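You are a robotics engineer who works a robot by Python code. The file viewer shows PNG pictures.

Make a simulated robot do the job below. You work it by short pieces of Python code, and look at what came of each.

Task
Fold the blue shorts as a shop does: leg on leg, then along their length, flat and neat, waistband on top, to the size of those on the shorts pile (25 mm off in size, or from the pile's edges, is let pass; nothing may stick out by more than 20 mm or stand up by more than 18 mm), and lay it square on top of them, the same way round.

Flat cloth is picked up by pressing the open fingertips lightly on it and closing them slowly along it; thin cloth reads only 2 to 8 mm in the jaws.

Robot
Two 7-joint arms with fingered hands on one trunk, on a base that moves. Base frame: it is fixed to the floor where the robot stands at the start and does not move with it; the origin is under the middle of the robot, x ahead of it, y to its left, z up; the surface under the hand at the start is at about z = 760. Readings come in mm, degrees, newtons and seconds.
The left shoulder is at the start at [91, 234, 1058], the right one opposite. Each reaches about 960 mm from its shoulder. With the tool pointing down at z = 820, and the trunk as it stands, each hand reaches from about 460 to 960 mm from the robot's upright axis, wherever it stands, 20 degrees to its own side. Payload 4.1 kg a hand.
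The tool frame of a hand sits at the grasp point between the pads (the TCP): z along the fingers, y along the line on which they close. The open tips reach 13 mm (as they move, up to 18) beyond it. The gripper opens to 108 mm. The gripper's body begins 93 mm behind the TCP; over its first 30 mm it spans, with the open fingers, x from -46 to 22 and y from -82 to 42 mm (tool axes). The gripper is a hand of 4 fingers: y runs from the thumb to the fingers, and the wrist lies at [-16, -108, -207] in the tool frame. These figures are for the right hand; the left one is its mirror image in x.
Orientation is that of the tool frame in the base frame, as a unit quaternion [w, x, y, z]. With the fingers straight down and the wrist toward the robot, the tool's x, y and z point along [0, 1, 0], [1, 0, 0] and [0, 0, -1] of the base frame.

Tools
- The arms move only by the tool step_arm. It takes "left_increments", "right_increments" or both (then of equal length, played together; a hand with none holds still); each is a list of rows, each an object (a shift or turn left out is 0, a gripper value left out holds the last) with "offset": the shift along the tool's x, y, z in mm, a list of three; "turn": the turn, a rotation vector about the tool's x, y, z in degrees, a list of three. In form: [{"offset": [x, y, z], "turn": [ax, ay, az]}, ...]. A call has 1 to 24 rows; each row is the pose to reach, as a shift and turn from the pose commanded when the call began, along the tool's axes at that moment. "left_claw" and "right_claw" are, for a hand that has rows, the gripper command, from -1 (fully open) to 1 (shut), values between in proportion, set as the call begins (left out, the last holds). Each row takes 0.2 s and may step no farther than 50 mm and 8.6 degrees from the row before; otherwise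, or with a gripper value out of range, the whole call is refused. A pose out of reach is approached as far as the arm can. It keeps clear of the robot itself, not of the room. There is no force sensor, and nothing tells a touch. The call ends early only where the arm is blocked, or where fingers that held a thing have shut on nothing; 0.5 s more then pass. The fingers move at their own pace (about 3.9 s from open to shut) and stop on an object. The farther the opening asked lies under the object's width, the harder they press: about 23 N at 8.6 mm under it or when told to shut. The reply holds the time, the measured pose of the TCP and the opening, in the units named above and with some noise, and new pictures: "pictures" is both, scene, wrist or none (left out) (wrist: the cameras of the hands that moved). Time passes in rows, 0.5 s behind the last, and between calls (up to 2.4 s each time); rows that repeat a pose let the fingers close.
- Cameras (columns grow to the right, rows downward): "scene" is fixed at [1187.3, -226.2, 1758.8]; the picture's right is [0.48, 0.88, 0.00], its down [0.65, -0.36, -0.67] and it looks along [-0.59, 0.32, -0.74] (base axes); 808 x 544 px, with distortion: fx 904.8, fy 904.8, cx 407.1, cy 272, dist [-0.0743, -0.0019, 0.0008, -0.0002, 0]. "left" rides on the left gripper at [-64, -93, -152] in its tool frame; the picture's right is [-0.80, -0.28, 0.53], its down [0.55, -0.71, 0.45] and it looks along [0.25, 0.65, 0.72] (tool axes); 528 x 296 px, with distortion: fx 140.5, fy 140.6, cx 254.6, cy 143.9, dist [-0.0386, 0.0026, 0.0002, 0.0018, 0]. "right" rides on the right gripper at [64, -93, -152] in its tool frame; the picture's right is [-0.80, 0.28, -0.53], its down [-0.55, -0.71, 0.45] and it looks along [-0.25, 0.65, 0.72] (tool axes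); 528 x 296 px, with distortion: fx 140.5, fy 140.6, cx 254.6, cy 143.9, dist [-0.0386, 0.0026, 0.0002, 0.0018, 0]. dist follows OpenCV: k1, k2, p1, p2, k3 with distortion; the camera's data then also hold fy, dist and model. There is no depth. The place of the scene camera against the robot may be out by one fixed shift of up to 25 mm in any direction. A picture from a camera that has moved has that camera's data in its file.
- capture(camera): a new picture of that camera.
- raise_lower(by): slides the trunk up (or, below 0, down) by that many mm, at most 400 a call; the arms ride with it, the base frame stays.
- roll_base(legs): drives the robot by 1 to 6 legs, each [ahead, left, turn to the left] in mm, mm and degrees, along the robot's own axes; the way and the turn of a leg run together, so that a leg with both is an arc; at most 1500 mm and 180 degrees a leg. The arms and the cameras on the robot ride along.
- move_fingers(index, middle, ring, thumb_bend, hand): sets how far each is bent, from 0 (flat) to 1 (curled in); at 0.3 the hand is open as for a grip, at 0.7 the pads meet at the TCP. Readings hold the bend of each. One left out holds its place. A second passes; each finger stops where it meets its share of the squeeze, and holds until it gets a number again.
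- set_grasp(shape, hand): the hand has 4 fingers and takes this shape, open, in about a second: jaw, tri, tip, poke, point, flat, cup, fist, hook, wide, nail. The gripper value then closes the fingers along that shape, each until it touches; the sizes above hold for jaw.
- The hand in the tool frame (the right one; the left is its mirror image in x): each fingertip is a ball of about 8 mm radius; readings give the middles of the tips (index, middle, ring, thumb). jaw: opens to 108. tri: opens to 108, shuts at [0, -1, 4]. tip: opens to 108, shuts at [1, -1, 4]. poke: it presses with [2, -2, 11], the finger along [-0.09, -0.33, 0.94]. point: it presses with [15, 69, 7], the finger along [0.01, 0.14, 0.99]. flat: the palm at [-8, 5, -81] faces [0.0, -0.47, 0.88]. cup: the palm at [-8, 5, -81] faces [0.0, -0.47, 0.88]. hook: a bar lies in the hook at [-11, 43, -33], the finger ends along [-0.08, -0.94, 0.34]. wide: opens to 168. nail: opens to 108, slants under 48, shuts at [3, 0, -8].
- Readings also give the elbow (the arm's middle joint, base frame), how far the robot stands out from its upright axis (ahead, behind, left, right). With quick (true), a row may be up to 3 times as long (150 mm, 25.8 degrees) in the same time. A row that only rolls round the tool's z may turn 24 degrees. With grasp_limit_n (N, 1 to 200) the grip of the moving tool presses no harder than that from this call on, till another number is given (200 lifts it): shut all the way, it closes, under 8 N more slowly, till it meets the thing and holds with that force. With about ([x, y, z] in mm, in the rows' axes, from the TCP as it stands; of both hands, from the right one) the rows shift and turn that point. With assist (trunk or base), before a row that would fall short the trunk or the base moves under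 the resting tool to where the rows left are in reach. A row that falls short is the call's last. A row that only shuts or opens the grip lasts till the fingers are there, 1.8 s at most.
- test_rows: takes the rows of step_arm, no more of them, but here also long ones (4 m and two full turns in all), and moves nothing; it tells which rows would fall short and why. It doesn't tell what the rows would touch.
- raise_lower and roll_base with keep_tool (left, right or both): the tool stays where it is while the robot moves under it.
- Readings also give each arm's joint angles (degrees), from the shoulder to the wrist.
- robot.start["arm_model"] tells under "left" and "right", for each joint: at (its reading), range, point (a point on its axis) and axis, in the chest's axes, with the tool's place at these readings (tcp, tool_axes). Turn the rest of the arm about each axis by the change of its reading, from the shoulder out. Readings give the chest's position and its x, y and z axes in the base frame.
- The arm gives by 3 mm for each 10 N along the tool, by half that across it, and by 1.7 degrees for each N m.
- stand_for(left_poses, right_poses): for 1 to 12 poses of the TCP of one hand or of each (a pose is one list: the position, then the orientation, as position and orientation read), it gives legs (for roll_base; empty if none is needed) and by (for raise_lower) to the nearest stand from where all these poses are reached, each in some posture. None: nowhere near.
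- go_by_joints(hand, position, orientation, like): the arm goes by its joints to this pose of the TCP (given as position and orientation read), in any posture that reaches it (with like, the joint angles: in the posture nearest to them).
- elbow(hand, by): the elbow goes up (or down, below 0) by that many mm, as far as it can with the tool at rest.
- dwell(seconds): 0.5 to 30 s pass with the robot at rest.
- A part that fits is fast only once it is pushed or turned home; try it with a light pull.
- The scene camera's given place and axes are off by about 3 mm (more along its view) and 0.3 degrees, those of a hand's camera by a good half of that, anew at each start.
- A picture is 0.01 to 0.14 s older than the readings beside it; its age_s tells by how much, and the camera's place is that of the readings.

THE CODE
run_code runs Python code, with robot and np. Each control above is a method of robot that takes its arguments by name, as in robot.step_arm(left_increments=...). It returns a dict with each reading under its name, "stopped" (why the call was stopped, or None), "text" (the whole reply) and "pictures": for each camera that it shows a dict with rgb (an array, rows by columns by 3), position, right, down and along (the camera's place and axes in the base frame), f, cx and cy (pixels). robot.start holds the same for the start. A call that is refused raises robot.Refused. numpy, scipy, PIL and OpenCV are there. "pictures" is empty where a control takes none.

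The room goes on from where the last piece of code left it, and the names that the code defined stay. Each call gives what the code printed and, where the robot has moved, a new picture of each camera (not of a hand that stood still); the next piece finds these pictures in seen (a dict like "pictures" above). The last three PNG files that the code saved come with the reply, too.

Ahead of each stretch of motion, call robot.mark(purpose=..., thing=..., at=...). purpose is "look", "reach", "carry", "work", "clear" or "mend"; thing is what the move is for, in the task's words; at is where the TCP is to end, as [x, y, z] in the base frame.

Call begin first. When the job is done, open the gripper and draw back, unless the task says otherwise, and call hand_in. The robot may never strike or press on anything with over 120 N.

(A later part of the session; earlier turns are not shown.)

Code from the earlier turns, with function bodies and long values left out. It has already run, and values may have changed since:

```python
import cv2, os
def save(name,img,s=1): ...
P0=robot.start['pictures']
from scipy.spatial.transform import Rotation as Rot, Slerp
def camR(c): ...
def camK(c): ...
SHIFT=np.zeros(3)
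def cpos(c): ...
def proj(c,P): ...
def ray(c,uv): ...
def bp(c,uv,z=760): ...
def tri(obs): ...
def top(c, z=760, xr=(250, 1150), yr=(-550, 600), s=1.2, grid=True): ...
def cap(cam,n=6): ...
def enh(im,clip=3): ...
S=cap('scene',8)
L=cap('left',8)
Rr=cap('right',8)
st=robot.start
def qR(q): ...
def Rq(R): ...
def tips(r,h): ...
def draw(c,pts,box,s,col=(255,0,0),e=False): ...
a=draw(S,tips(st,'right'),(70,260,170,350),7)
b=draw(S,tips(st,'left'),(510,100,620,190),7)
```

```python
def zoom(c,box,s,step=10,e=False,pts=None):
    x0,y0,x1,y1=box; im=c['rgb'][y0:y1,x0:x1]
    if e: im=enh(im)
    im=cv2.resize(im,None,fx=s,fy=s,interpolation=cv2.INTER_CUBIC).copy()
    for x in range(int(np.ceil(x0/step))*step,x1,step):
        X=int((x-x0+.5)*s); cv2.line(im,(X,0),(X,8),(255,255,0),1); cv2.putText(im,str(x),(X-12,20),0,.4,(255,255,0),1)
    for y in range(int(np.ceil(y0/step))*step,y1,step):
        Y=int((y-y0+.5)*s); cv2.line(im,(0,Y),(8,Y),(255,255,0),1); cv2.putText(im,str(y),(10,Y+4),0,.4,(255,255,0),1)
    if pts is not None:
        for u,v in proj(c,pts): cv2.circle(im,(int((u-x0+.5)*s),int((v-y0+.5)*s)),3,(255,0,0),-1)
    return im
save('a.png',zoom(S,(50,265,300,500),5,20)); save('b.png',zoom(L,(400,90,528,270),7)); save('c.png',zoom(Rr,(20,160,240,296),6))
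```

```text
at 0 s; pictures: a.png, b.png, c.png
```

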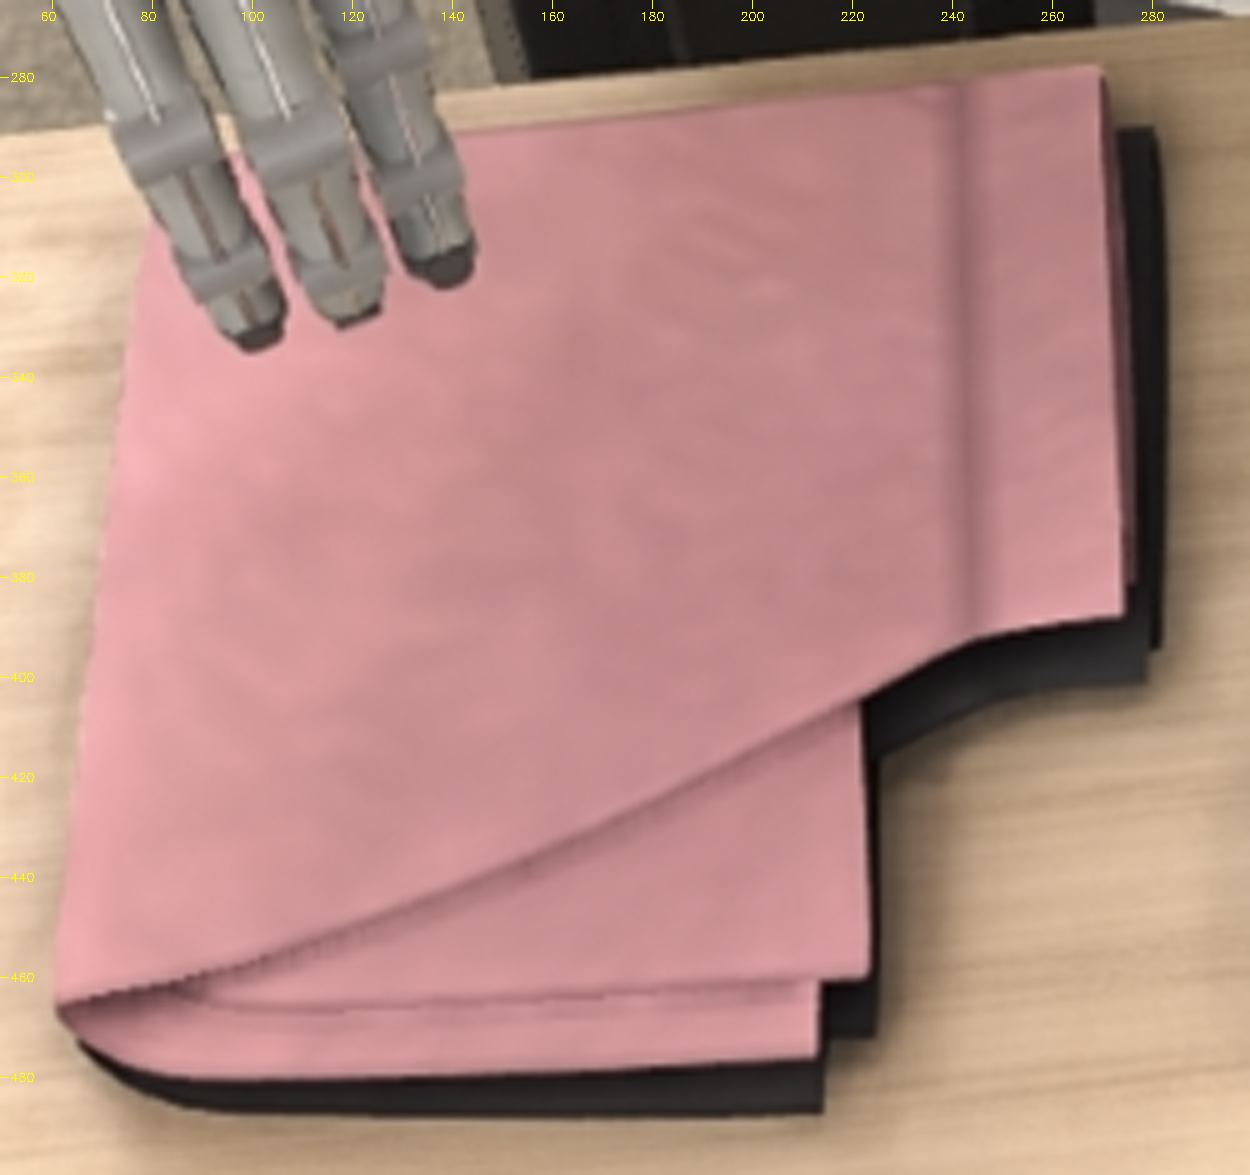

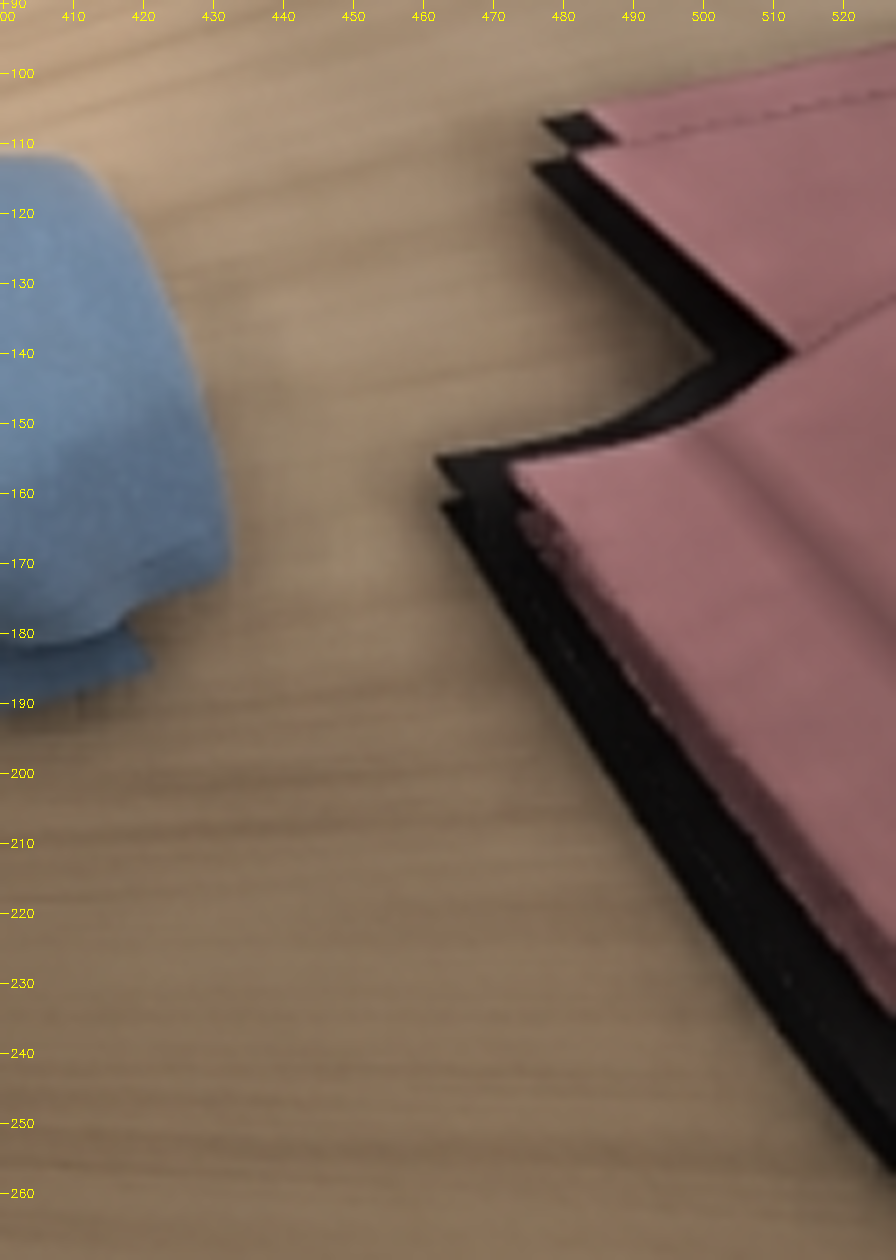

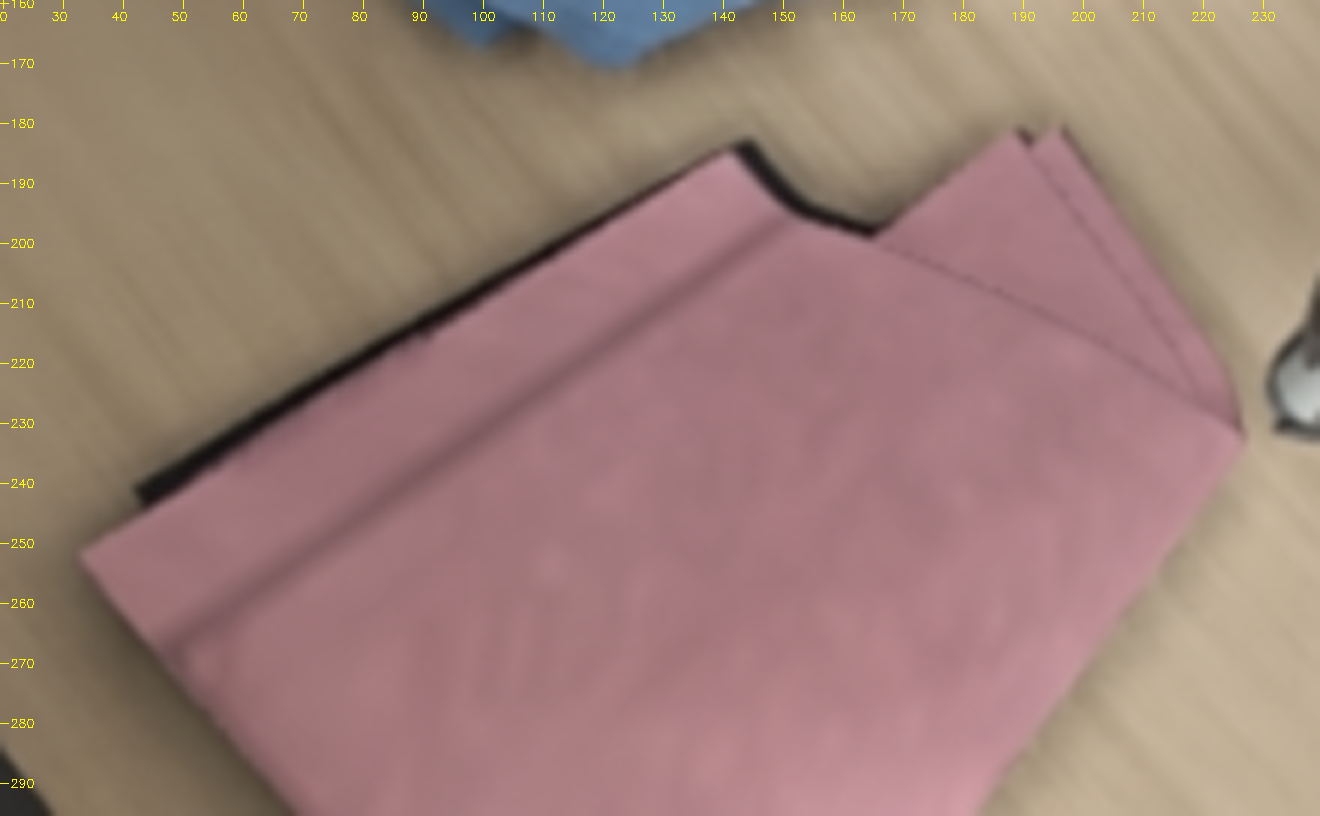

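```python
from scipy.optimize import least_squares
feat={
'pWf':dict(s=(274.3,387.5),l=(471.9,155.6),r=(141.3,184.3)),
'pWn':dict(s=(269.7,277.7),r=(32.5,252)),
'pL1':dict(s=(223.3,459.5),l=(481.6,111.2),r=(188.3,181.2)),
'pL2':dict(s=(212.7,475.5),l=(483.2,104.9),r=(195.8,180.7)),
'pFf':dict(s=(60.7,465.5),r=(227.2,232)),
'bWf':dict(s=(279.1,400.7),l=(461.4,154.6),r=(144.3,182.7)),
'bL1':dict(s=(224.9,471.7),l=(475.2,112.9)),
'bL2':dict(s=(214.1,486.9),l=(476.6,106.5)),
'bWn':dict(s=(280.3,289.9),r=(41.8,240.8)),
'hem':dict(s=(346.5,357.8),l=(421.6,184.8),r=(99.8,167.8)),
'B':dict(s=(462.5,487.8),l=(340.3,127.1),r=(154.2,107.3)),
'Tn':dict(s=(608.5,239),l=(266.5,262)),
'Tf':dict(l=(265.5,105.8),r=(175,48.7)),
}
tipobs=[(tips(st,'right')[0],(137.4,315.9)),(tips(st,'right')[1],(119.8,324.8)),(tips(st,'right')[2],(99.9,329.1)),(tips(st,'left')[0],(574.9,181.6)),(tips(st,'left')[3],(524.5,115.2))]
def adj(c,p):
    c=dict(c); R=camR(c); R2=Rot.from_rotvec(np.radians(p[3:6])).as_matrix()@R
    c['right'],c['down'],c['along']=R2
    c['position']=np.array(c['position'])+R.T@p[:3]; return c
C0=dict(s=S,l=L,r=Rr); names=list(feat)
X0=np.array([tri([(C0[k],v) for k,v in feat[n].items()])[0] for n in names])
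def res(p):
    cs=dict(s=adj(S,p[:6]),l=adj(L,p[6:12]),r=adj(Rr,p[12:18])); X=p[18:].reshape(-1,3); out=[]
    for n,x in zip(names,X):
        for k,v in feat[n].items(): out+=list((proj(cs[k],x)[0]-v)/(.6 if k=='s' else .5))
    for x,v in tipobs: out+=list((proj(cs['s'],x)[0]-v)/1.8)
    out+=list(p[:3]/14)+list(p[3:6]/.25)+list(p[6:9]/1.8)+list(p[9:12]/.25)+list(p[12:15]/1.8)+list(p[15:18]/.25)
    out+=[(X[names.index('Tn')][2]-X[names.index('Tf')][2])/.5]
    return np.array(out)
sol=least_squares(res,np.r_[np.zeros(18),X0.ravel()]); np.set_printoptions(precision=2,suppress=True,linewidth=150)
print(sol.cost,sol.x[:18].reshape(3,6))
for n,x in zip(names,sol.x[18:].reshape(-1,3)): print(n,x)
print(np.sqrt(np.diag(np.linalg.inv(sol.jac.T@sol.jac)))[:24])
```

```text
10.2220221488581 [[-18.82  -4.4    1.24   0.2   -0.23  -0.04]
 [  0.37   0.79  -0.78   0.25  -0.14  -0.  ]
 [  2.38   0.36  -1.74   0.13  -0.19  -0.03]]
pWf [500.89 -63.02 785.48]
pWn [320.85   7.4  785.01]
pL1 [ 568.2  -161.05  783.56]
pL2 [ 580.3  -180.4   779.57]
pFf [ 486.22 -340.82  791.08]
bWf [511.91 -62.65 768.44]
bL1 [ 575.65 -164.27  767.61]
bL2 [ 587.41 -183.33  764.34]
bWn [335.54  15.65 768.17]
hem [493.93  44.58 771.01]
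B [737.3   80.57 771.19]
Tn [473.3  507.81 754.72]
Tf [1107.86  260.42  754.73]
[3.57 3.34 3.12 0.19 0.19 0.14 1.5  1.63 1.4  0.2  0.16 0.18 1.52 1.51 1.41 0.17 0.18 0.18 1.68 1.24 2.64 2.52 1.68 3.93]
at 0 s; pictures: none, as the robot has not moved
```

```python
import time
PS=sol.x[:6].copy(); PL=sol.x[6:12].copy(); PR=sol.x[12:18].copy()
def fix(c,k): 
    return adj(c,dict(scene=PS,left=PL,right=PR)[k])
_cap=cap
def cap(cam,n=4): return fix(_cap(cam,n),cam)
S0,L0,R0=fix(S,'scene'),fix(L,'left'),fix(Rr,'right')
T0=np.array([473.3,507.8,0]); TH=np.radians(-21.3)
U=np.array([np.cos(TH),np.sin(TH),0]); V=np.array([-np.sin(TH),np.cos(TH),0]); Z=np.array([0,0,1.])
def tb(u,v,z): return T0+u*U+v*V+z*Z
def bt(p): p=np.array(p,float); return np.stack([(p-T0)@U,(p-T0)@V,p[...,2]],-1)
for z in (760,770,780): print(z,bp(S0,(365,519),z),bp(S0,(462.5,487.8),z))
# epipolar rays of scene points in the wrist pictures
def epi(c,box,s,pix,zs=np.arange(760,861,10),src=None):
    im=zoom(c,box,s,e=True); cols=[(255,0,0),(0,255,0),(255,255,0),(255,0,255),(0,255,255),(255,128,0),(255,255,255)]
    for p,col in zip(pix,cols):
        for u,v in proj(c,[bp(src or S0,p,z) for z in zs]): cv2.circle(im,(int((u-box[0]+.5)*s),int((v-box[1]+.5)*s)),2,col,-1)
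    return im
pix=[(365,519),(347,492),(405,480),(349,466),(462.5,487.8),(494,457),(412,467)]
save('b.png',epi(L0,(305,90,445,205),9,pix)); save('c.png',epi(R0,(70,75,200,185),9,pix))
save('a.png',zoom(S0,(325,425,515,530),8,e=True))
```

```text
760 [711.78 -39.54 760.  ] [732.5   84.57 760.  ]
770 [716.4  -41.55 770.  ] [736.92  81.32 770.  ]
780 [721.03 -43.56 780.  ] [741.33  78.07 780.  ]
at 0 s; pictures: b.png, c.png, a.png
```

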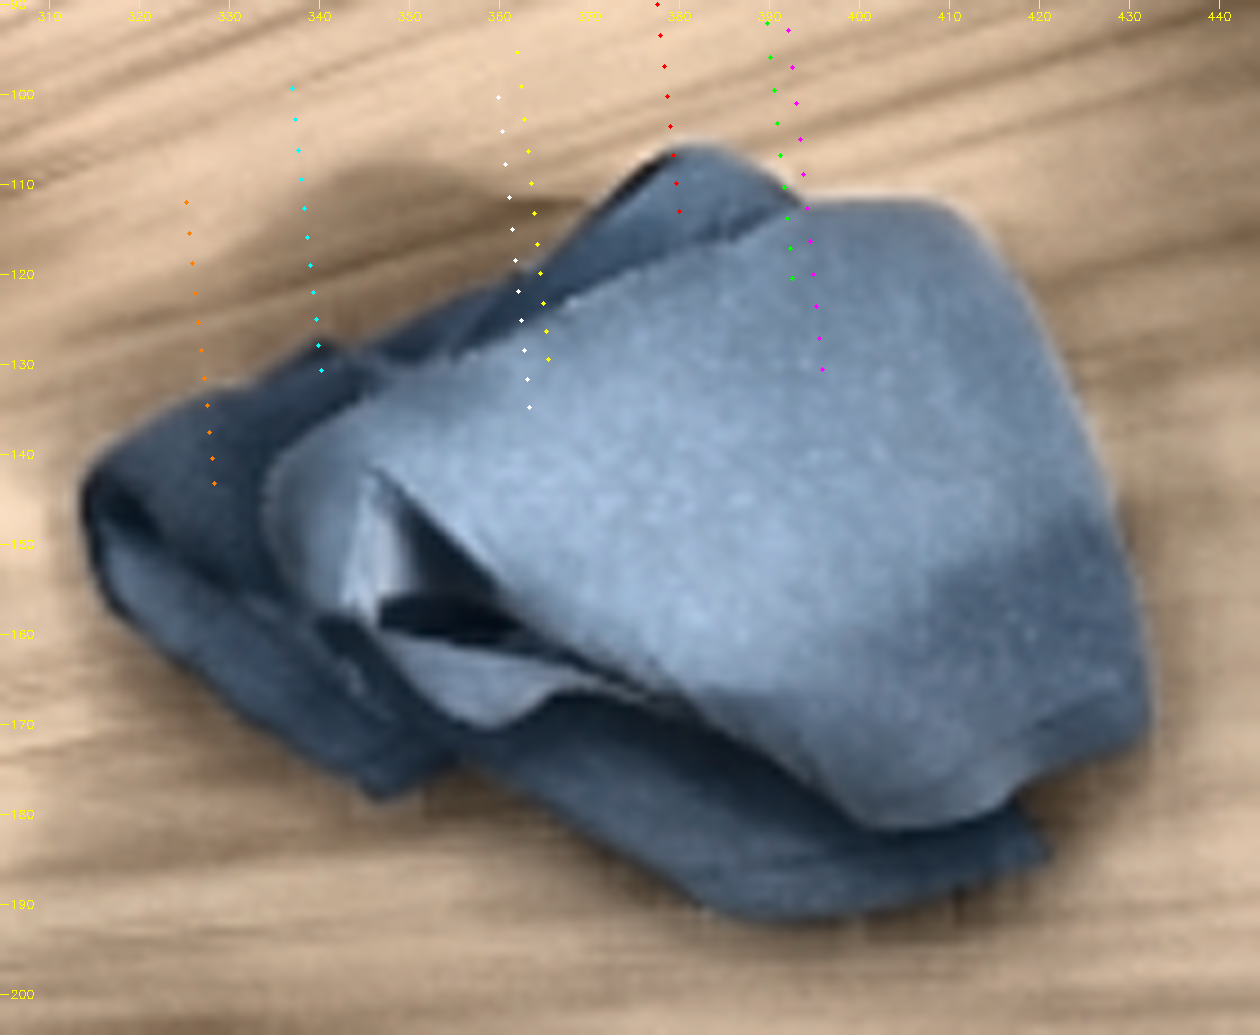

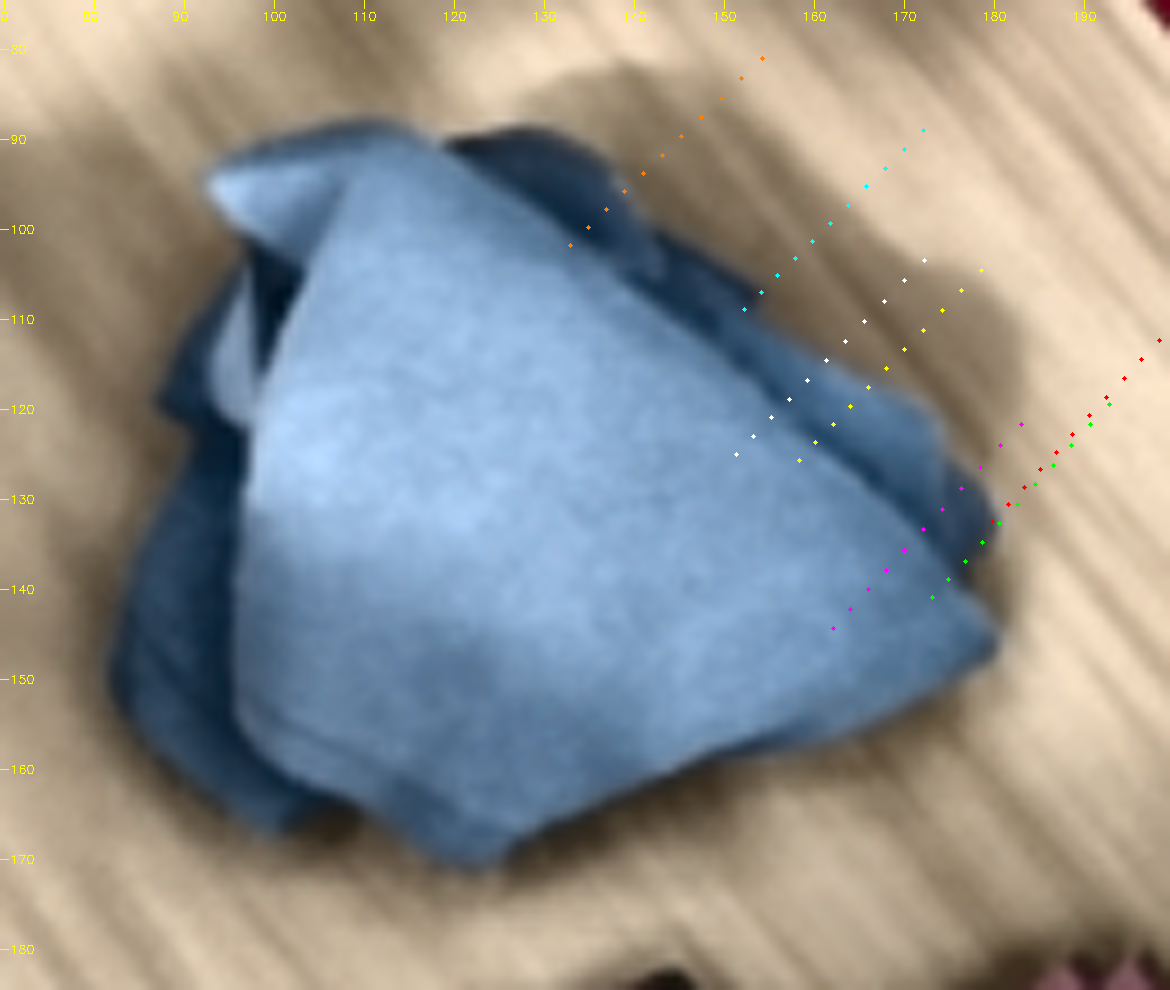

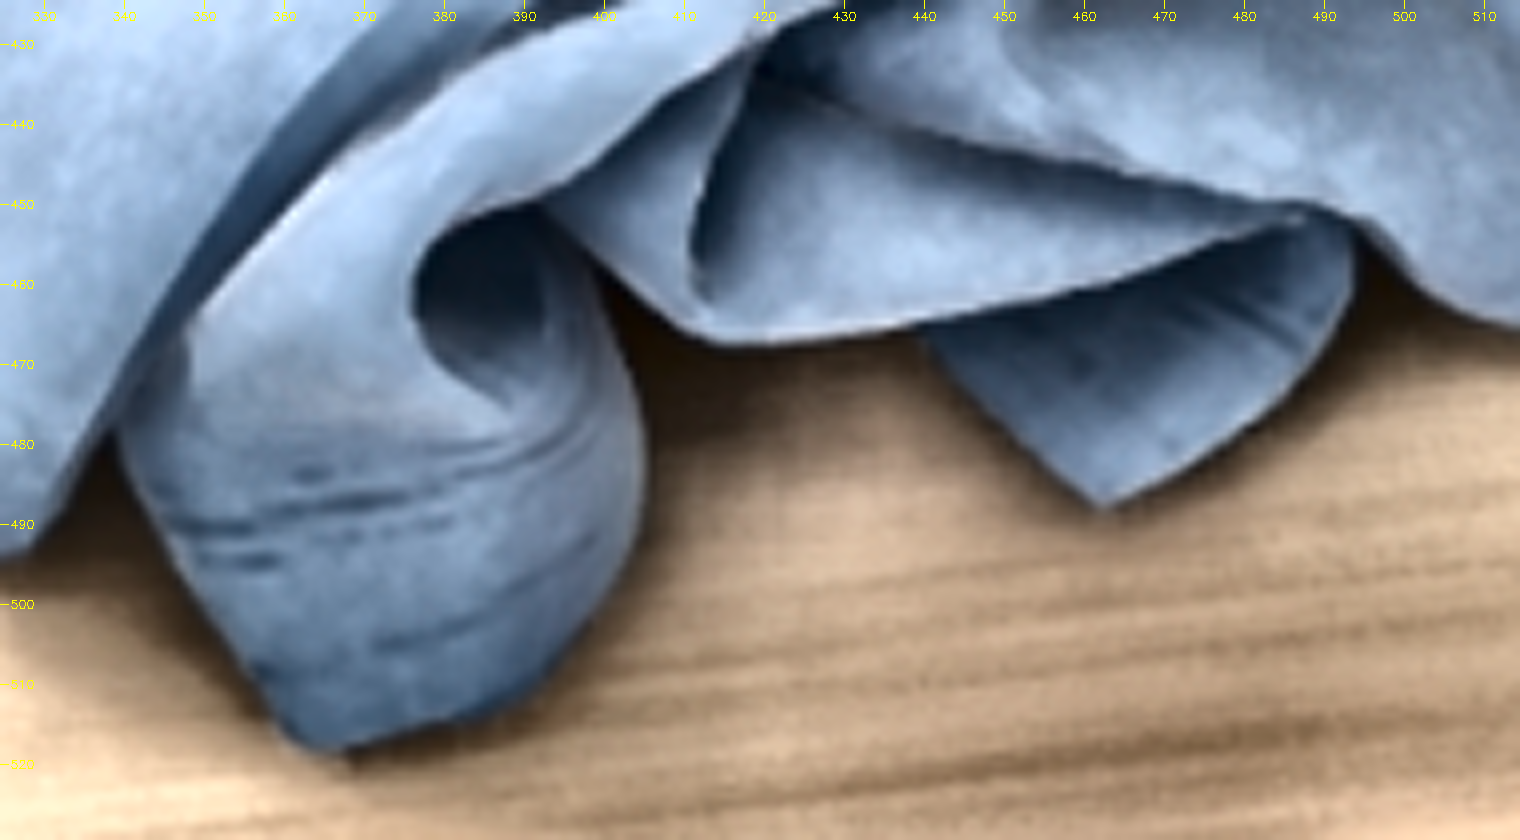

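```python
AM=st['arm_model']
def rod(a,t):
    K=np.array([[0,-a[2],a[1]],[a[2],0,-a[0]],[-a[1],a[0],0]]); return np.eye(3)+np.sin(t)*K+(1-np.cos(t))*K@K
for h in AM:
    m=AM[h]; m['_a']=np.array(m['axis'])/np.linalg.norm(m['axis'],axis=1)[:,None]; m['_p']=np.array(m['point']); m['_r']=np.array(m['range'])
def fk(h,q):
    m=AM[h]; R=np.eye(3); t=np.zeros(3); pts=[]; ax=[]
    for i in range(7):
        a=m['_a'][i]; p=m['_p'][i]; pts.append(R@p+t); ax.append(R@a)
        Ri=rod(a,np.radians(q[i]-m['at'][i])); t=R@(p-Ri@p)+t; R=R@Ri
    return R@np.array(m['tcp'])+t, R@np.array(m['tool_axes']).T, np.array(pts), np.array(ax)
CH_R=np.array(st['chest axes']).T; CH_P=np.array(st['chest position'])
for h in AM:
    p,R,pts,ax=fk(h,AM[h]['at']); print(CH_R@p+CH_P, st[h+'_position'], '\n',pts@CH_R.T+CH_P)
def Rz(d): return Rot.from_euler('z',d,degrees=True).as_matrix()
RD=np.array([[0,1,0],[1,0,0],[0,0,-1.]]).T
def ori(yaw,pitch=0,roll=0,frame='t'):
    # yaw: heading of tool y (table frame); pitch>0: fingers point toward +tool y heading; roll>0: fingers point to the left of heading
    y=yaw+(np.degrees(TH) if frame=='t' else 0)
    return Rz(y)@Rot.from_euler('y',-pitch,degrees=True).as_matrix()@Rot.from_euler('x',roll,degrees=True).as_matrix()@RD
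def chest(stand):
    u,v,hd,dz=stand; R=Rz(hd+np.degrees(TH)); return R@CH_R, tb(u,v,0)+R@CH_P+Z*dz
def ik(h,p,R,stand,q0,it=60):
    CR,CP=chest(stand); pc=CR.T@(p-CP); Rc=CR.T@R; q=np.array(q0,float); r=AM[h]['_r']; mid=r.mean(1); hw=(r[:,1]-r[:,0])/2
    for k in range(it):
        x,Rx,pts,ax=fk(h,q); e=np.r_[(pc-x)/300,Rot.from_matrix(Rc@Rx.T).as_rotvec()]
        J=np.vstack([np.cross(ax,x-pts).T/300,ax.T]); Jp=J.T@np.linalg.inv(J@J.T+1e-3*np.eye(6))
        n=(q-mid)/hw; g=-n**5*0.3
        dq=Jp@e+(np.eye(7)-Jp@J)@g*(k<it-8); dq*=min(1,.3/np.abs(dq).max())
        q=np.clip(q+np.degrees(dq),r[:,0]+2,r[:,1]-2)
    x,Rx,pts,ax=fk(h,q)
    err=np.linalg.norm(pc-x)+np.degrees(np.linalg.norm(Rot.from_matrix(Rc@Rx.T).as_rotvec()))*3
    marg=np.minimum(q-r[:,0],r[:,1]-q)
    return q,err,marg.min(),int(marg.argmin())+1,pts@CR.T+CP
def chk(stand,seq,verbose=True):
    out=[]
    for h in seq:
        q=AM[h]['at']
        for (u,v,z,*o) in seq[h]:
            q,e,m,j,pts=ik(h,tb(u,v,z),ori(*o),stand,q); out.append((e,m))
            if verbose: print(h[0],(u,v,z,*o),'err %.0f marg %.0f j%d'%(e,m,j),q.round(0),'elb',bt(pts[3]).round(0))
    return out
print(bt([0,0,0]))
lay={'left':[(170,-490,1230,90,30),(170,-260,1000,90,10),(170,-40,780,90,0)],'right':[(510,-490,1230,90,30),(510,-260,1000,90,10),(510,-40,780,90,0)]}
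for stand in [(-263,-450,40,0),(-263,-450,40,150),(-300,-400,25,150)]:
    print(stand); chk(stand,lay)
f1={'left':[(165,-45,775,0),(340,-45,950,0),(515,-45,780,0)],'right':[(60,-470,775,0),(340,-470,1030,0),(620,-470,780,0)]}
for stand in [(-330,-260,0,0),(-300,-300,0,150),(-300,-400,25,150)]:
    print(stand); chk(stand,f1)
for px,z in [((412,467),803),((440,464),800),((460,460.5),797),((475,454),793),((487,451),790),((494,457),783),((485,475),775),((440,466),765),((347,492),795),((339,478),805),((349,466),820),((390,511),770),((405,483),790),((323,494),765),((370,480),812)]: print(px,bp(S0,px,z).round(0))
```

```text
[ 555.63  265.38 1101.11] [559.6, 287.4, 1096.3] 
 [[  70.1   165.68 1041.75]
 [  91.47  233.94 1059.01]
 [ 149.35  331.24 1078.35]
 [ 304.89  542.45 1141.55]
 [ 351.37  456.56 1192.62]
 [ 443.77  274.51 1306.57]
 [ 477.61  276.04 1263.21]]
[ 513.78 -233.01 1096.88] [517.7, -210.9, 1102.1] 
 [[  70.08 -165.69 1041.81]
 [  91.85 -232.89 1062.29]
 [ 147.15 -329.33 1091.43]
 [ 295.84 -537.44 1177.5 ]
 [ 358.47 -469.52 1237.72]
 [ 403.52 -249.57 1302.65]
 [ 436.96 -249.55 1259.12]]
[-256.51 -645.04    0.  ]
(-263, -450, 40, 0)
l (170, -490, 1230, 90, 30) err 154 marg 2 j1 [ 168.  -20.  -82.   31.  100. -113.  111.] elb [ -98. -445. 1274.]
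l (170, -260, 1000, 90, 10) err 0 marg 19 j7 [ 147.   10. -100.  104.  119.  -91.  153.] elb [ -80. -218. 1356.]
l (170, -40, 780, 90, 0) err 0 marg 18 j7 [  99.   30. -103.  113.   74.  -92.  154.] elb [ -79.   57. 1135.]
r (510, -490, 1230, 90, 30) err 230 marg 2 j7 [  73.   74.    4.   39.  -80.  106. -170.] elb [ 320. -680. 1121.]
r (510, -260, 1000, 90, 10) err 199 marg 2 j7 [  63.   58.  -18.   57.  -87.   85. -170.] elb [ 339. -596. 1020.]
r (510, -40, 780, 90, 0) err 440 marg 2 j4 [  89.   17.  -34.    4.  -91.   71. -170.] elb [ 235. -304. 1077.]
(-263, -450, 40, 150)
l (170, -490, 1230, 90, 30) err 62 marg 2 j1 [ 168.  -21.  -92.   52.  129. -113.  135.] elb [ -93. -444. 1418.]
l (170, -260, 1000, 90, 10) err 0 marg 6 j7 [ 139.   -1. -108.  106.  111.  -80.  166.] elb [ -19. -235. 1430.]
l (170, -40, 780, 90, 0) err 0 marg 13 j6 [  70.   24.  -93.  100.   48. -102.  146.] elb [-101.   59. 1084.]
r (510, -490, 1230, 90, 30) err 235 marg 2 j7 [  43.   66.   22.   57.  -79.  100. -170.] elb [ 310. -710. 1135.]
r (510, -260, 1000, 90, 10) err 226 marg 2 j7 [  48.   53.  -17.   60.  -88.   75. -170.] elb [ 321. -614. 1085.]
r (510, -40, 780, 90, 0) err 579 marg 2 j4 [  86.   11.  -30.    4.  -89.   68. -170.] elb [ 211. -282. 1194.]
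(-300, -400, 25, 150)
l (170, -490, 1230, 90, 30) err 181 marg 2 j2 [ 159.  -21. -105.   32.  126. -113.  129.] elb [ -89. -411. 1404.]
l (170, -260, 1000, 90, 10) err 0 marg 5 j7 [ 138.    1. -115.  105.  120.  -78.  167.] elb [  -8. -237. 1438.]
l (170, -40, 780, 90, 0) err 0 marg 10 j6 [  68.   34.  -93.  108.   53. -105.  158.] elb [ -51.  105. 1094.]
r (510, -490, 1230, 90, 30) err 353 marg 2 j7 [  83.   55.  -29.    5.  -64.  102. -170.] elb [ 257. -635. 1267.]
r (510, -260, 1000, 90, 10) err 332 marg 2 j7 [  76.   33.  -39.   14.  -75.   77. -170.] elb [ 259. -513. 1167.]
r (510, -40, 780, 90, 0) err 585 marg 2 j4 [  78.  -12. -101.    4.  -45.   73. -170.] elb [  87. -277. 1076.]
(-330, -260, 0, 0)
l (165, -45, 775, 0) err 52 marg 2 j4 [ 51.  71. -71. 142.  30. -83.  91.] elb [-42. 299. 991.]
l (340, -45, 950, 0) err 0 marg 26 j4 [ 87.  69. -76. 118.  65. -73.  74.] elb [  23.  243. 1140.]
l (515, -45, 780, 0) err 0 marg 57 j6 [ 72.  42. -71.  72.  54. -58.  53.] elb [105. 134. 997.]
r (60, -470, 775, 0) err 92 marg 2 j4 [  73.   75.  -79.  142. -135.   83.  -82.] elb [ -16. -806. 1088.]
r (340, -470, 1030, 0) err 0 marg 39 j7 [ 105.   68.  -84.   91.  -94.   70. -133.] elb [  15. -737. 1219.]
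r (620, -470, 780, 0) err 183 marg 2 j3 [  92.   25. -145.   21.    2.   36. -170.] elb [ 145. -527. 1060.]
(-300, -300, 0, 150)
l (165, -45, 775, 0) err 0 marg 10 j4 [ 19.  63. -62. 134.   6. -73.  80.] elb [-117.  261. 1012.]
l (340, -45, 950, 0) err 0 marg 22 j4 [ 58.  68. -65. 122.  44. -71.  74.] elb [  20.  240. 1161.]
l (515, -45, 780, 0) err 0 marg 62 j2 [ 55.  39. -65.  68.  41. -50.  52.] elb [  97.  103. 1045.]
r (60, -470, 775, 0) err 11 marg 2 j4 [  65.   51. -102.  142. -162.   91.  -64.] elb [  90. -760. 1119.]
r (340, -470, 1030, 0) err 0 marg 40 j4 [  97.   64.  -89.  104. -110.   62. -112.] elb [  76. -767. 1323.]
r (620, -470, 780, 0) err 185 marg 2 j3 [  76.   13. -145.    4.    2.   34. -170.] elb [ 154. -528. 1082.]
(-300, -400, 25, 150)
l (165, -45, 775, 0) err 0 marg 27 j4 [ 39.  48. -67. 117.  22. -62.  57.] elb [-224.  163.  997.]
l (340, -45, 950, 0) err 0 marg 47 j4 [ 71.  41. -69.  97.  52. -63.  51.] elb [ -68.  136. 1139.]
l (515, -45, 780, 0) err 75 marg 26 j4 [ 75.   6. -94.  28.  89. -31.  18.] elb [  37.  -66. 1083.]
r (60, -470, 775, 0) err 18 marg 2 j4 [  87.   16. -137.  142. -145.   98.    7.] elb [ 220. -398. 1161.]
r (340, -470, 1030, 0) err 0 marg 24 j4 [  92.   87.  -87.  120. -113.   74.  -96.] elb [ 170. -801. 1322.]
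r (620, -470, 780, 0) err 0 marg 33 j7 [  68.   50.  -90.   39. -100.   35. -139.] elb [ 254. -634. 1135.]
(412, 467) [698.  32. 803.]
(440, 464) [710.  64. 800.]
(460, 460.5) [716.  89. 797.]
(475, 454) [715. 111. 793.]
(487, 451) [717. 127. 790.]
(494, 457) [725. 133. 783.]
(485, 475) [738. 113. 775.]
(440, 466) [695.  74. 765.]
(347, 492) [687. -49. 795.]
(339, 478) [671. -51. 805.]
(349, 466) [670. -37. 820.]
(390, 511) [722. -11. 770.]
(405, 483) [707.  18. 790.]
(323, 494) [660. -70. 765.]
(370, 480) [694. -22. 812.]
at 0 s; pictures: none, as the robot has not moved
```

```python
last=st
CMD={h:(np.array(st[h+'_position'],float),qR(st[h+'_orientation'])) for h in ('left','right')}
DZ=0.
def rows_for(h,poses):
    p0,R0_=CMD[h]; out=[]; prev=np.zeros(3)
    for p,R in poses:
        out.append({'offset':[float(x) for x in R0_.T@(p-p0)],'turn':[float(x) for x in np.degrees(Rot.from_matrix(R0_.T@R).as_rotvec())]})
    return out
def now_stand():
    x,y,hd=last['robot x, y, heading']; b=bt([x,y,0]); return (b[0],b[1],hd-np.degrees(TH),DZ)
def TP(u,v,z,*o): return tb(u,v,z),ori(*o)
def virt(pose,stand):
    n=now_stand(); Rr_=Rz(n[2]-stand[2]); p,R=pose
    return tb(n[0],n[1],0)+Rr_@(p-tb(stand[0],stand[1],0))-Z*(stand[3]-n[3]), Rr_@R
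def test(seq,stand=None,full=False):
    kw={}
    for h in seq:
        ps=[TP(*s) if len(s)>2 else s for s in seq[h]]
        if stand: ps=[virt(p,stand) for p in ps]
        kw[h+'_increments']=rows_for(h,ps)
    try: r=robot.test_rows(**kw)
    except robot.Refused as e: return 'REF '+str(e)
    return r if full else r['text']
r=test(f1,(-330,-260,0,100),True); print({k:v for k,v in r.items()})
print(test(lay,(-263,-450,40,0)))
```

```text
{'stopped': None, 'text': 'right hand would fall short: row 1, 3 (row 1: joint 4 at its end (1 is at the shoulder); short by 136.0 mm and 0.0 degrees; no clear posture reaches the last pose from here; it does with the base 100.0 mm ahead and 0.0 to the left; with assist the robot looks for a place from which the rows are in reach)\nleft fingertips at the last pose, as now bent (base frame): [[907.0, 203.0, 677.0], [908.0, 222.0, 677.0], [908.0, 240.0, 681.0], [785.0, 219.0, 679.0]]\nright fingertips at the last pose, as now bent (base frame): [[1010.0, -208.0, 678.0], [1011.0, -227.0, 678.0], [1011.0, -245.0, 682.0], [888.0, -223.0, 679.0]]', 'right hand would fall short': 'row 1, 3 (row 1: joint 4 at its end (1 is at the shoulder); short by 136.0 mm and 0.0 degrees; no clear posture reaches the last pose from here; it does with the base 100.0 mm ahead and 0.0 to the left; with assist the robot looks for a place from which the rows are in reach)', 'left fingertips at the last pose, as now bent (base frame)': [[907.0, 203.0, 677.0], [908.0, 222.0, 677.0], [908.0, 240.0, 681.0], [785.0, 219.0, 679.0]], 'right fingertips at the last pose, as now bent (base frame)': [[1010.0, -208.0, 678.0], [1011.0, -227.0, 678.0], [1011.0, -245.0, 682.0], [888.0, -223.0, 679.0]], 'pictures': {}}
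left hand would fall short: row 1, 2, 3 (row 1: the arm would meet the robot's body; short by 189.0 mm and 16.0 degrees; another posture of the arm reaches the last pose; with assist the robot looks for a place from which the rows are in reach)
right hand would fall short: row 1, 2, 3 (row 1: joint 7 at its end (1 is at the shoulder); short by 183.0 mm and 31.0 degrees; another posture of the arm reaches the last pose; with assist the robot looks for a place from which the rows are in reach)
left fingertips at the last pose, as now bent (base frame): [[642.0, 74.0, 776.0], [628.0, 87.0, 776.0], [614.0, 98.0, 780.0], [551.0, -9.0, 777.0]]
right fingertips at the last pose, as now bent (base frame): [[887.0, -136.0, 777.0], [902.0, -148.0, 777.0], [916.0, -159.0, 781.0], [821.0, -240.0, 779.0]]
at 0 s; pictures: scene
```

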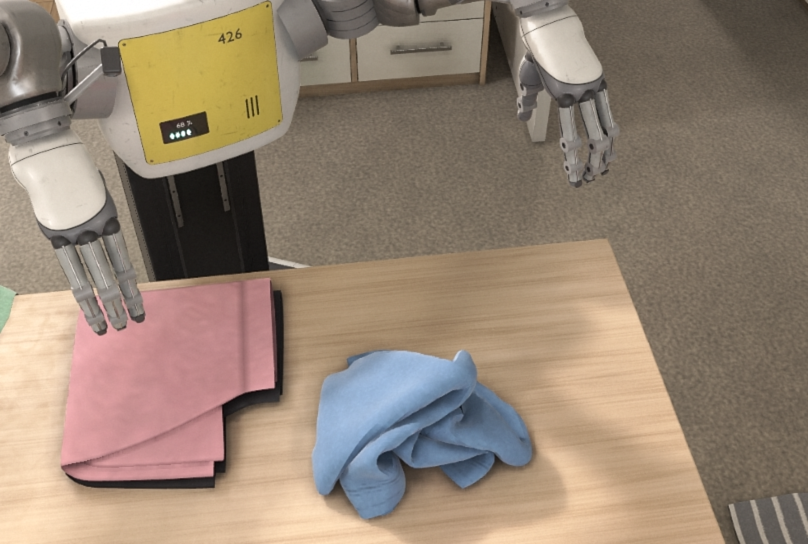

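```python
import itertools,re
def short(seq,stand):
    r=test(seq,stand,True)
    if isinstance(r,str): return r
    return {k[0]:v[:110] for k,v in r.items() if 'fall short' in k}
t=time.time()
for stand in [(-330,-250,-20,100),(-280,-200,-30,100),(-300,-150,-35,100),(-260,-250,-30,150),(-330,-330,-15,150)]:
  for yl,yr_ in [(-70,-60)]:
    lay={'left':[(510,-25,1230,yl,30),(510,-180,1080,yl,20),(510,-330,930,yl,20),(510,-470,785,yl,20)],
         'right':[(170,-25,1230,yr_,30),(170,-180,1080,yr_,20),(170,-330,930,yr_,10),(170,-470,785,yr_,10)]}
    print(stand,yl,yr_,short(lay,stand))
print(time.time()-t)
```

```text
(-330, -250, -20, 100) -70 -60 {'r': "row 1, 2, 3, 4 (row 1: the arm would meet the robot's body; short by 198.0 mm and 16.0 degrees; another postur"}
(-280, -200, -30, 100) -70 -60 {'r': "row 1, 2, 3, 4 (row 1: the arm would meet the robot's body; short by 188.0 mm and 13.0 degrees; another postur"}
(-300, -150, -35, 100) -70 -60 {'r': "row 1, 2, 3, 4 (row 1: the arm would meet the robot's body; short by 175.0 mm and 11.0 degrees; another postur"}
(-260, -250, -30, 150) -70 -60 {'r': "row 1, 2, 3, 4 (row 1: the arm would meet the robot's body; short by 240.0 mm and 15.0 degrees; another postur"}
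(-330, -330, -15, 150) -70 -60 {'r': "row 1, 2, 3 (row 1: the arm would meet the robot's body; short by 248.0 mm and 20.0 degrees; another posture o"}
5.1245832443237305
at 0 s; pictures: scene
```

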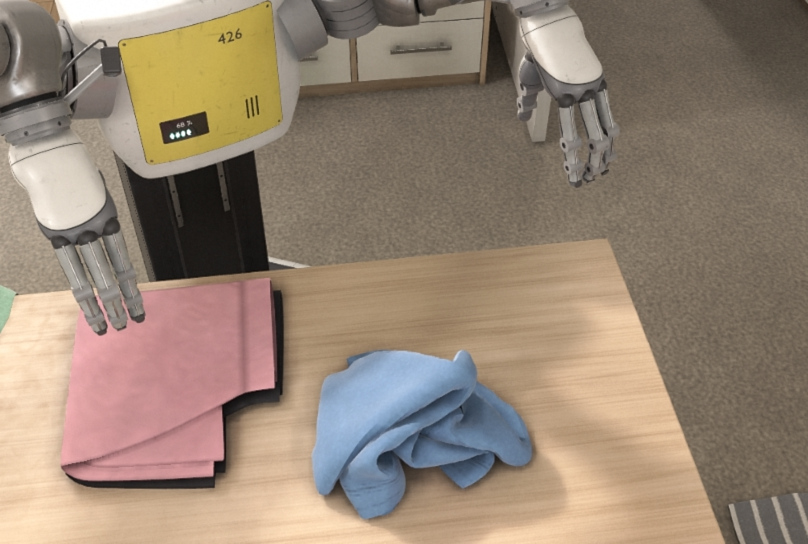

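```python
for stand in [(-300,-60,-45,100),(-330,-80,-35,100),(-330,-80,-35,250),(-280,-50,-45,250),(-330,-30,-35,150)]:
  for yl,yr_ in [(-70,-60)]:
    lay={'left':[(510,-200,1230,-30,30),(510,-25,1230,yl,30),(510,-180,1080,yl,20),(510,-330,930,yl,20),(510,-470,785,yl,30)],
         'right':[(230,-400,1230,-30,30),(170,-25,1230,yr_,10),(170,-180,1080,yr_,10),(170,-330,930,yr_,10),(170,-470,785,yr_,10)]}
    print(stand,yl,yr_,short(lay,stand))
```

```text
(-300, -60, -45, 100) -70 -60 {'r': "row 2, 3 (row 2: the arm would meet the robot's body; short by 154.0 mm and 15.0 degrees; another posture of t"}
(-330, -80, -35, 100) -70 -60 {'r': "row 2, 3 (row 2: the arm would meet the robot's body; short by 119.0 mm and 11.0 degrees; another posture of t"}
(-330, -80, -35, 250) -70 -60 {'l': 'row 5 (row 5: the arm is stretched; short by 80.0 mm and 4.0 degrees; the last pose is in reach with the trunk', 'r': "row 2, 3 (row 2: the arm would meet the robot's body; short by 117.0 mm and 11.0 degrees; another posture of t"}
(-280, -50, -45, 250) -70 -60 {'r': "row 2, 3 (row 2: the arm would meet the robot's body; short by 131.0 mm and 12.0 degrees; another posture of t"}
(-330, -30, -35, 150) -70 -60 {'l': 'row 5 (row 5: the arm is stretched; short by 51.0 mm and 2.0 degrees; the last pose is in reach with the trunk', 'r': "row 2, 3 (row 2: the arm would meet the robot's body; short by 71.0 mm and 7.0 degrees; another posture of the"}
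at 0 s; pictures: scene
```

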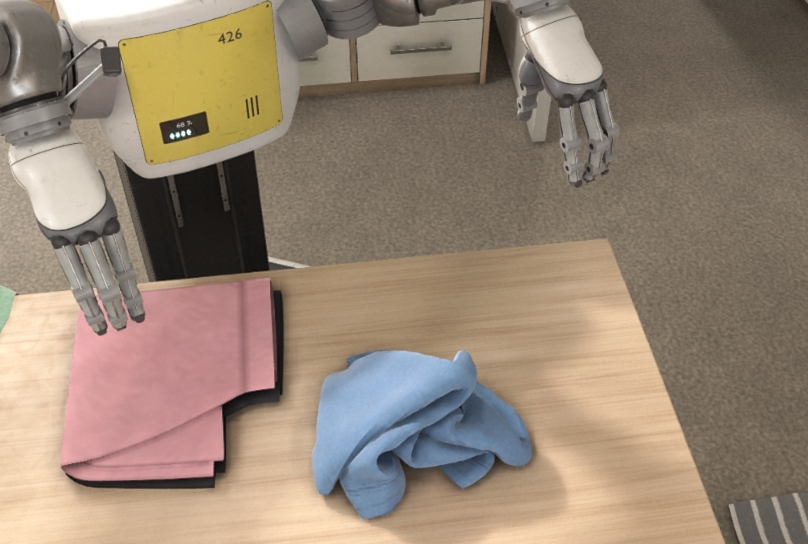

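```python
for stand in [(-340,-490,15,100),(-340,-490,5,100),(-340,-490,25,100)]:
  for off in (-80,0,80):
    v0=stand[1]+off
    lay={'left':[(230,-300,1230,30,10),(170,v0,1230,65,10),(170,v0+120,1110,70,5),(170,v0+230,1000,70,0),(170,v0+330,780,75,0)]}
    print(stand,off,short(lay,stand))
```

```text
(-340, -490, 15, 100) -80 {'l': 'row 2, 3, 4, 5 (row 2: the arm would meet the other arm; short by 183.0 mm and 24.0 degrees; another posture o'}
(-340, -490, 15, 100) 0 {'l': 'row 2, 3, 4, 5 (row 2: the arm would meet the other arm; short by 110.0 mm and 19.0 degrees; another posture o'}
(-340, -490, 15, 100) 80 {'l': 'row 2, 3 (row 2: the arm would meet the other arm; short by 42.0 mm and 12.0 degrees; another posture of the a'}
(-340, -490, 5, 100) -80 {'l': 'row 2, 3, 4, 5 (row 2: the arm would meet the other arm; short by 121.0 mm and 16.0 degrees; another posture o'}
(-340, -490, 5, 100) 0 {'l': 'row 2, 3 (row 2: the arm would meet the other arm; short by 50.0 mm and 9.0 degrees; another posture of the ar'}
(-340, -490, 5, 100) 80 {}
(-340, -490, 25, 100) -80 {'l': 'row 2, 3, 4, 5 (row 2: the arm would meet the other arm; short by 254.0 mm and 32.0 degrees; another posture o'}
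(-340, -490, 25, 100) 0 {'l': 'row 2, 3, 4, 5 (row 2: the arm would meet the other arm; short by 177.0 mm and 31.0 degrees; another posture o'}
(-340, -490, 25, 100) 80 {'l': 'row 2, 3, 4 (row 2: the arm would meet the other arm; short by 105.0 mm and 29.0 degrees; another posture of t'}
at 0 s; pictures: scene
```

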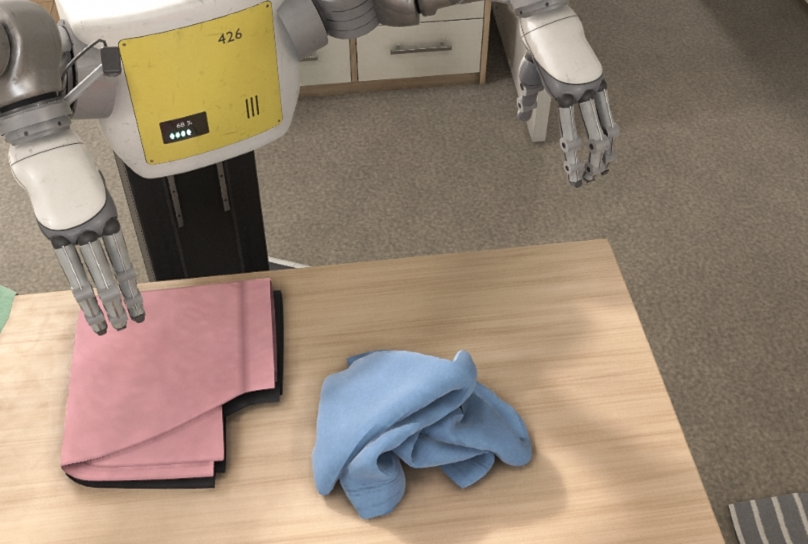

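```python
from scipy.interpolate import PchipInterpolator, CubicSpline
def G(w): return float(np.clip(1-2*w/108,-1,1))
LOG=[]
def meas(h,r=None):
    r=r or last; return np.array(r[h+'_position'],float),qR(r[h+'_orientation'])
def upd(r,sync=()):
    global last
    last=r; LOG.append({k:v for k,v in r.items() if k not in('pictures','text')})
    for h in sync: CMD[h]=meas(h,r)
    return r
def rep(r=None,hs=('left','right')):
    r=r or last
    print('t',r['t'],'stopped',r['stopped'],'base',np.round(now_stand(),1),'chest z',r['chest position'][2])
    for h in hs:
        p,R=meas(h,r); print(h,p,'tab',bt(p).round(1),'err',(p-CMD[h][0]).round(1),'%.1f deg'%np.degrees(np.linalg.norm(Rot.from_matrix(CMD[h][1].T@R).as_rotvec())),'w',r[h+'_width'],'q',np.round(r[h+'_joint angles']))
def plan(paths,vmax=40,amax=7.5,n=None,ease=True):
    # paths: hand -> list of (p,R) waypoints (same count); smooth curve from the commanded pose
    hs=list(paths); W={h:[CMD[h]]+list(paths[h]) for h in hs}; K=len(W[hs[0]])
    d=[max(max(np.linalg.norm(W[h][i+1][0]-W[h][i][0])/vmax,np.degrees(np.linalg.norm(Rot.from_matrix(W[h][i][1].T@W[h][i+1][1]).as_rotvec()))/amax) for h in hs)+1e-3 for i in range(K-1)]
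    s=np.r_[0,np.cumsum(d)]
    fp={h:PchipInterpolator(s,np.array([w[0] for w in W[h]])) for h in hs}
    fr={h:Slerp(s,Rot.from_matrix(np.array([w[1] for w in W[h]]))) for h in hs}
    N=n or max(1,int(np.ceil(s[-1]))+(2 if ease and s[-1]>1.5 else 0))
    while True:
        w=np.ones(N)
        if ease and N>=4: w[0]=w[-1]=.4; 
        if ease and N>=7: w[1]=w[-2]=.8
        ss=np.clip(np.cumsum(w)/w.sum()*s[-1],0,s[-1])
        out={h:[(fp[h](x),fr[h](x).as_matrix()) for x in ss] for h in hs}
        ok=True
        for h in hs:
            Q=[CMD[h]]+out[h]
            for a,b in zip(Q,Q[1:]):
                if np.linalg.norm(a[0]-b[0])>49 or np.degrees(np.linalg.norm(Rot.from_matrix(a[1].T@b[1]).as_rotvec()))>8.4: ok=False
        if ok: return out
        N+=1
def play(poses,claws={},**kw):
    hs=list(poses); N=len(poses[hs[0]]); nc=int(np.ceil(N/24)); sz=int(np.ceil(N/nc))
    for i in range(0,N,sz):
        a={h+'_increments':rows_for(h,poses[h][i:i+sz]) for h in hs}
        if i==0: a.update({h+'_claw':claws[h] for h in claws})
        r=robot.step_arm(**a,**kw)
        if r['stopped']:
            upd(r,hs); print('STOPPED',r['stopped']); return r
        for h in hs: CMD[h]=poses[h][min(i+sz,N)-1]
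        upd(r)
    return r
def move(paths,claws={},vmax=40,amax=7.5,n=None,ease=True,**kw):
    return play(plan(paths,vmax,amax,n,ease),claws,**kw)
def BP(x,y,z,*o): 
    o=list(o)+[0]*(3-len(o)); return np.array([x,y,z],float),ori(*o,frame='b')
ns=now_stand()
qf=np.array(AM['right']['at']); qf[4]+=180; qf[5]*=-1; qf[6]+=180
pA=BP(735,-45,880,0)
q,e,m,j,pts=ik('right',pA[0]-[4,22,0],pA[1],ns,qf); print(q,e,m,j); QA=q
lay={'right':[(510,-490,1230,70,20),(510,-290,1030,75,10)]}
def chk2(h,stand,seq,q):
    for (u,v,z,*o) in seq:
        q,e,m,j,pts=ik(h,tb(u,v,z)-[4,22,0],ori(*o),stand,q); print(h[0],stand,(u,v,z,*o),'err %.0f marg %.0f j%d'%(e,m,j),q.round(0))
    return q
q=chk2('right',(-290,-640,21,100),[(510,-490,1230,70,20),(510,-290,1030,75,10)],QA)
q=chk2('right',(-300,-330,10,100),[(510,-290,1030,75,10),(510,-45,780,85,10)],q)
q=chk2('right',(-380,-330,5,100),[(300,-400,900,30,0),(70,-455,775,0,0),(250,-455,1000,0,0)],q)
q=chk2('right',(-250,-330,5,100),[(380,-455,1000,0,0),(610,-455,780,0,0)],q)
q=chk2('right',(-250,-450,15,100),[(600,-290,780,45,0),(600,-290,780,90,0)],q)
```

```text
[ 87.21  44.04 -80.73 100.44  56.97 -73.31  81.26] 3.1534441315607087e-13 41.68761258221791 6
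r (-290, -640, 21, 100) (510, -490, 1230, 70, 20) err 0 marg 50 j6 [ 86.  53. -43.  75.  96. -65.  -7.]
r (-290, -640, 21, 100) (510, -290, 1030, 75, 10) err 0 marg 37 j4 [ 87.  18. -46.  39.  83. -61. -22.]
r (-300, -330, 10, 100) (510, -290, 1030, 75, 10) err 0 marg 45 j6 [ 75.  39. -40.  67.  93. -70. -29.]
r (-300, -330, 10, 100) (510, -45, 780, 85, 10) err 76 marg 5 j4 [ 80.  -5. -40.   7.  95. -54. -69.]
r (-380, -330, 5, 100) (300, -400, 900, 30, 0) err 1394 marg 2 j1 [ 168.  -21.  -23.    4.  162. -113. -170.]
r (-380, -330, 5, 100) (70, -455, 775, 0, 0) err 1351 marg 2 j1 [ 168.  -21.   -3.    4.  162. -113. -170.]
r (-380, -330, 5, 100) (250, -455, 1000, 0, 0) err 1320 marg 2 j1 [ 168.  -21.   -9.    4.  162. -113. -170.]
r (-250, -330, 5, 100) (380, -455, 1000, 0, 0) err 1308 marg 2 j1 [ 168.  -21.  -13.    4.  162. -113. -170.]
r (-250, -330, 5, 100) (610, -455, 780, 0, 0) err 1542 marg 2 j1 [ 168.  -21.  -23.    4.  162. -113. -170.]
r (-250, -450, 15, 100) (600, -290, 780, 45, 0) err 1091 marg 2 j2 [ 135.  -21. -121.    4.  141. -113. -170.]
r (-250, -450, 15, 100) (600, -290, 780, 90, 0) err 52 marg 21 j4 [ 74.  14. -45.  23.  91. -66. -65.]
at 0 s; pictures: none, as the robot has not moved
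```

```python
p1=BP(660,-120,980,0)
q,e,m,j,pts=ik('right',p1[0]-[4,22,0],p1[1],ns,QA); print(q,e)
robot.mark(purpose='reach',thing='waistband corners of the blue shorts',at=[728,-30,870])
try:
    r=upd(robot.go_by_joints(hand='right',position=list(map(float,p1[0])),orientation=list(map(float,Rq(p1[1]))),like=list(map(float,q))),('right',)); rep()
    hv={'right':[BP(728,-30,870,-10)],'left':[BP(745,115,870,-50)]}
    print(test(hv))
except robot.Refused as e: print('refused',e)
```

```text
[ 97.91  62.19 -81.95 118.36  69.11 -74.81  81.95] 2.321068014521754e-13
t 4.9 stopped None base [-256.4 -644.1   21.     0. ] chest z 1044.1
left [ 558.8  287.9 1097.2] tab [ 159.5 -173.8 1097.2] err [-0.8  0.5  0.9] 0.4 deg w 107.8 q [  80.   76.  -38.  129.   83. -100.   67.]
right [ 659.9 -119.9  979.7] tab [ 401.9 -517.   979.7] err [0. 0. 0.] 0.0 deg w 108.0 q [ 99.  63. -84. 119.  69. -73.  84.]
every row is in reach
left fingertips at the last pose, as now bent (base frame): [[777.0, 62.0, 866.0], [792.0, 74.0, 867.0], [806.0, 85.0, 871.0], [710.0, 166.0, 869.0]]
right fingertips at the last pose, as now bent (base frame): [[789.0, -31.0, 866.0], [787.0, -50.0, 866.0], [784.0, -68.0, 870.0], [666.0, -26.0, 868.0]]
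at 5 s; pictures: scene, right
```

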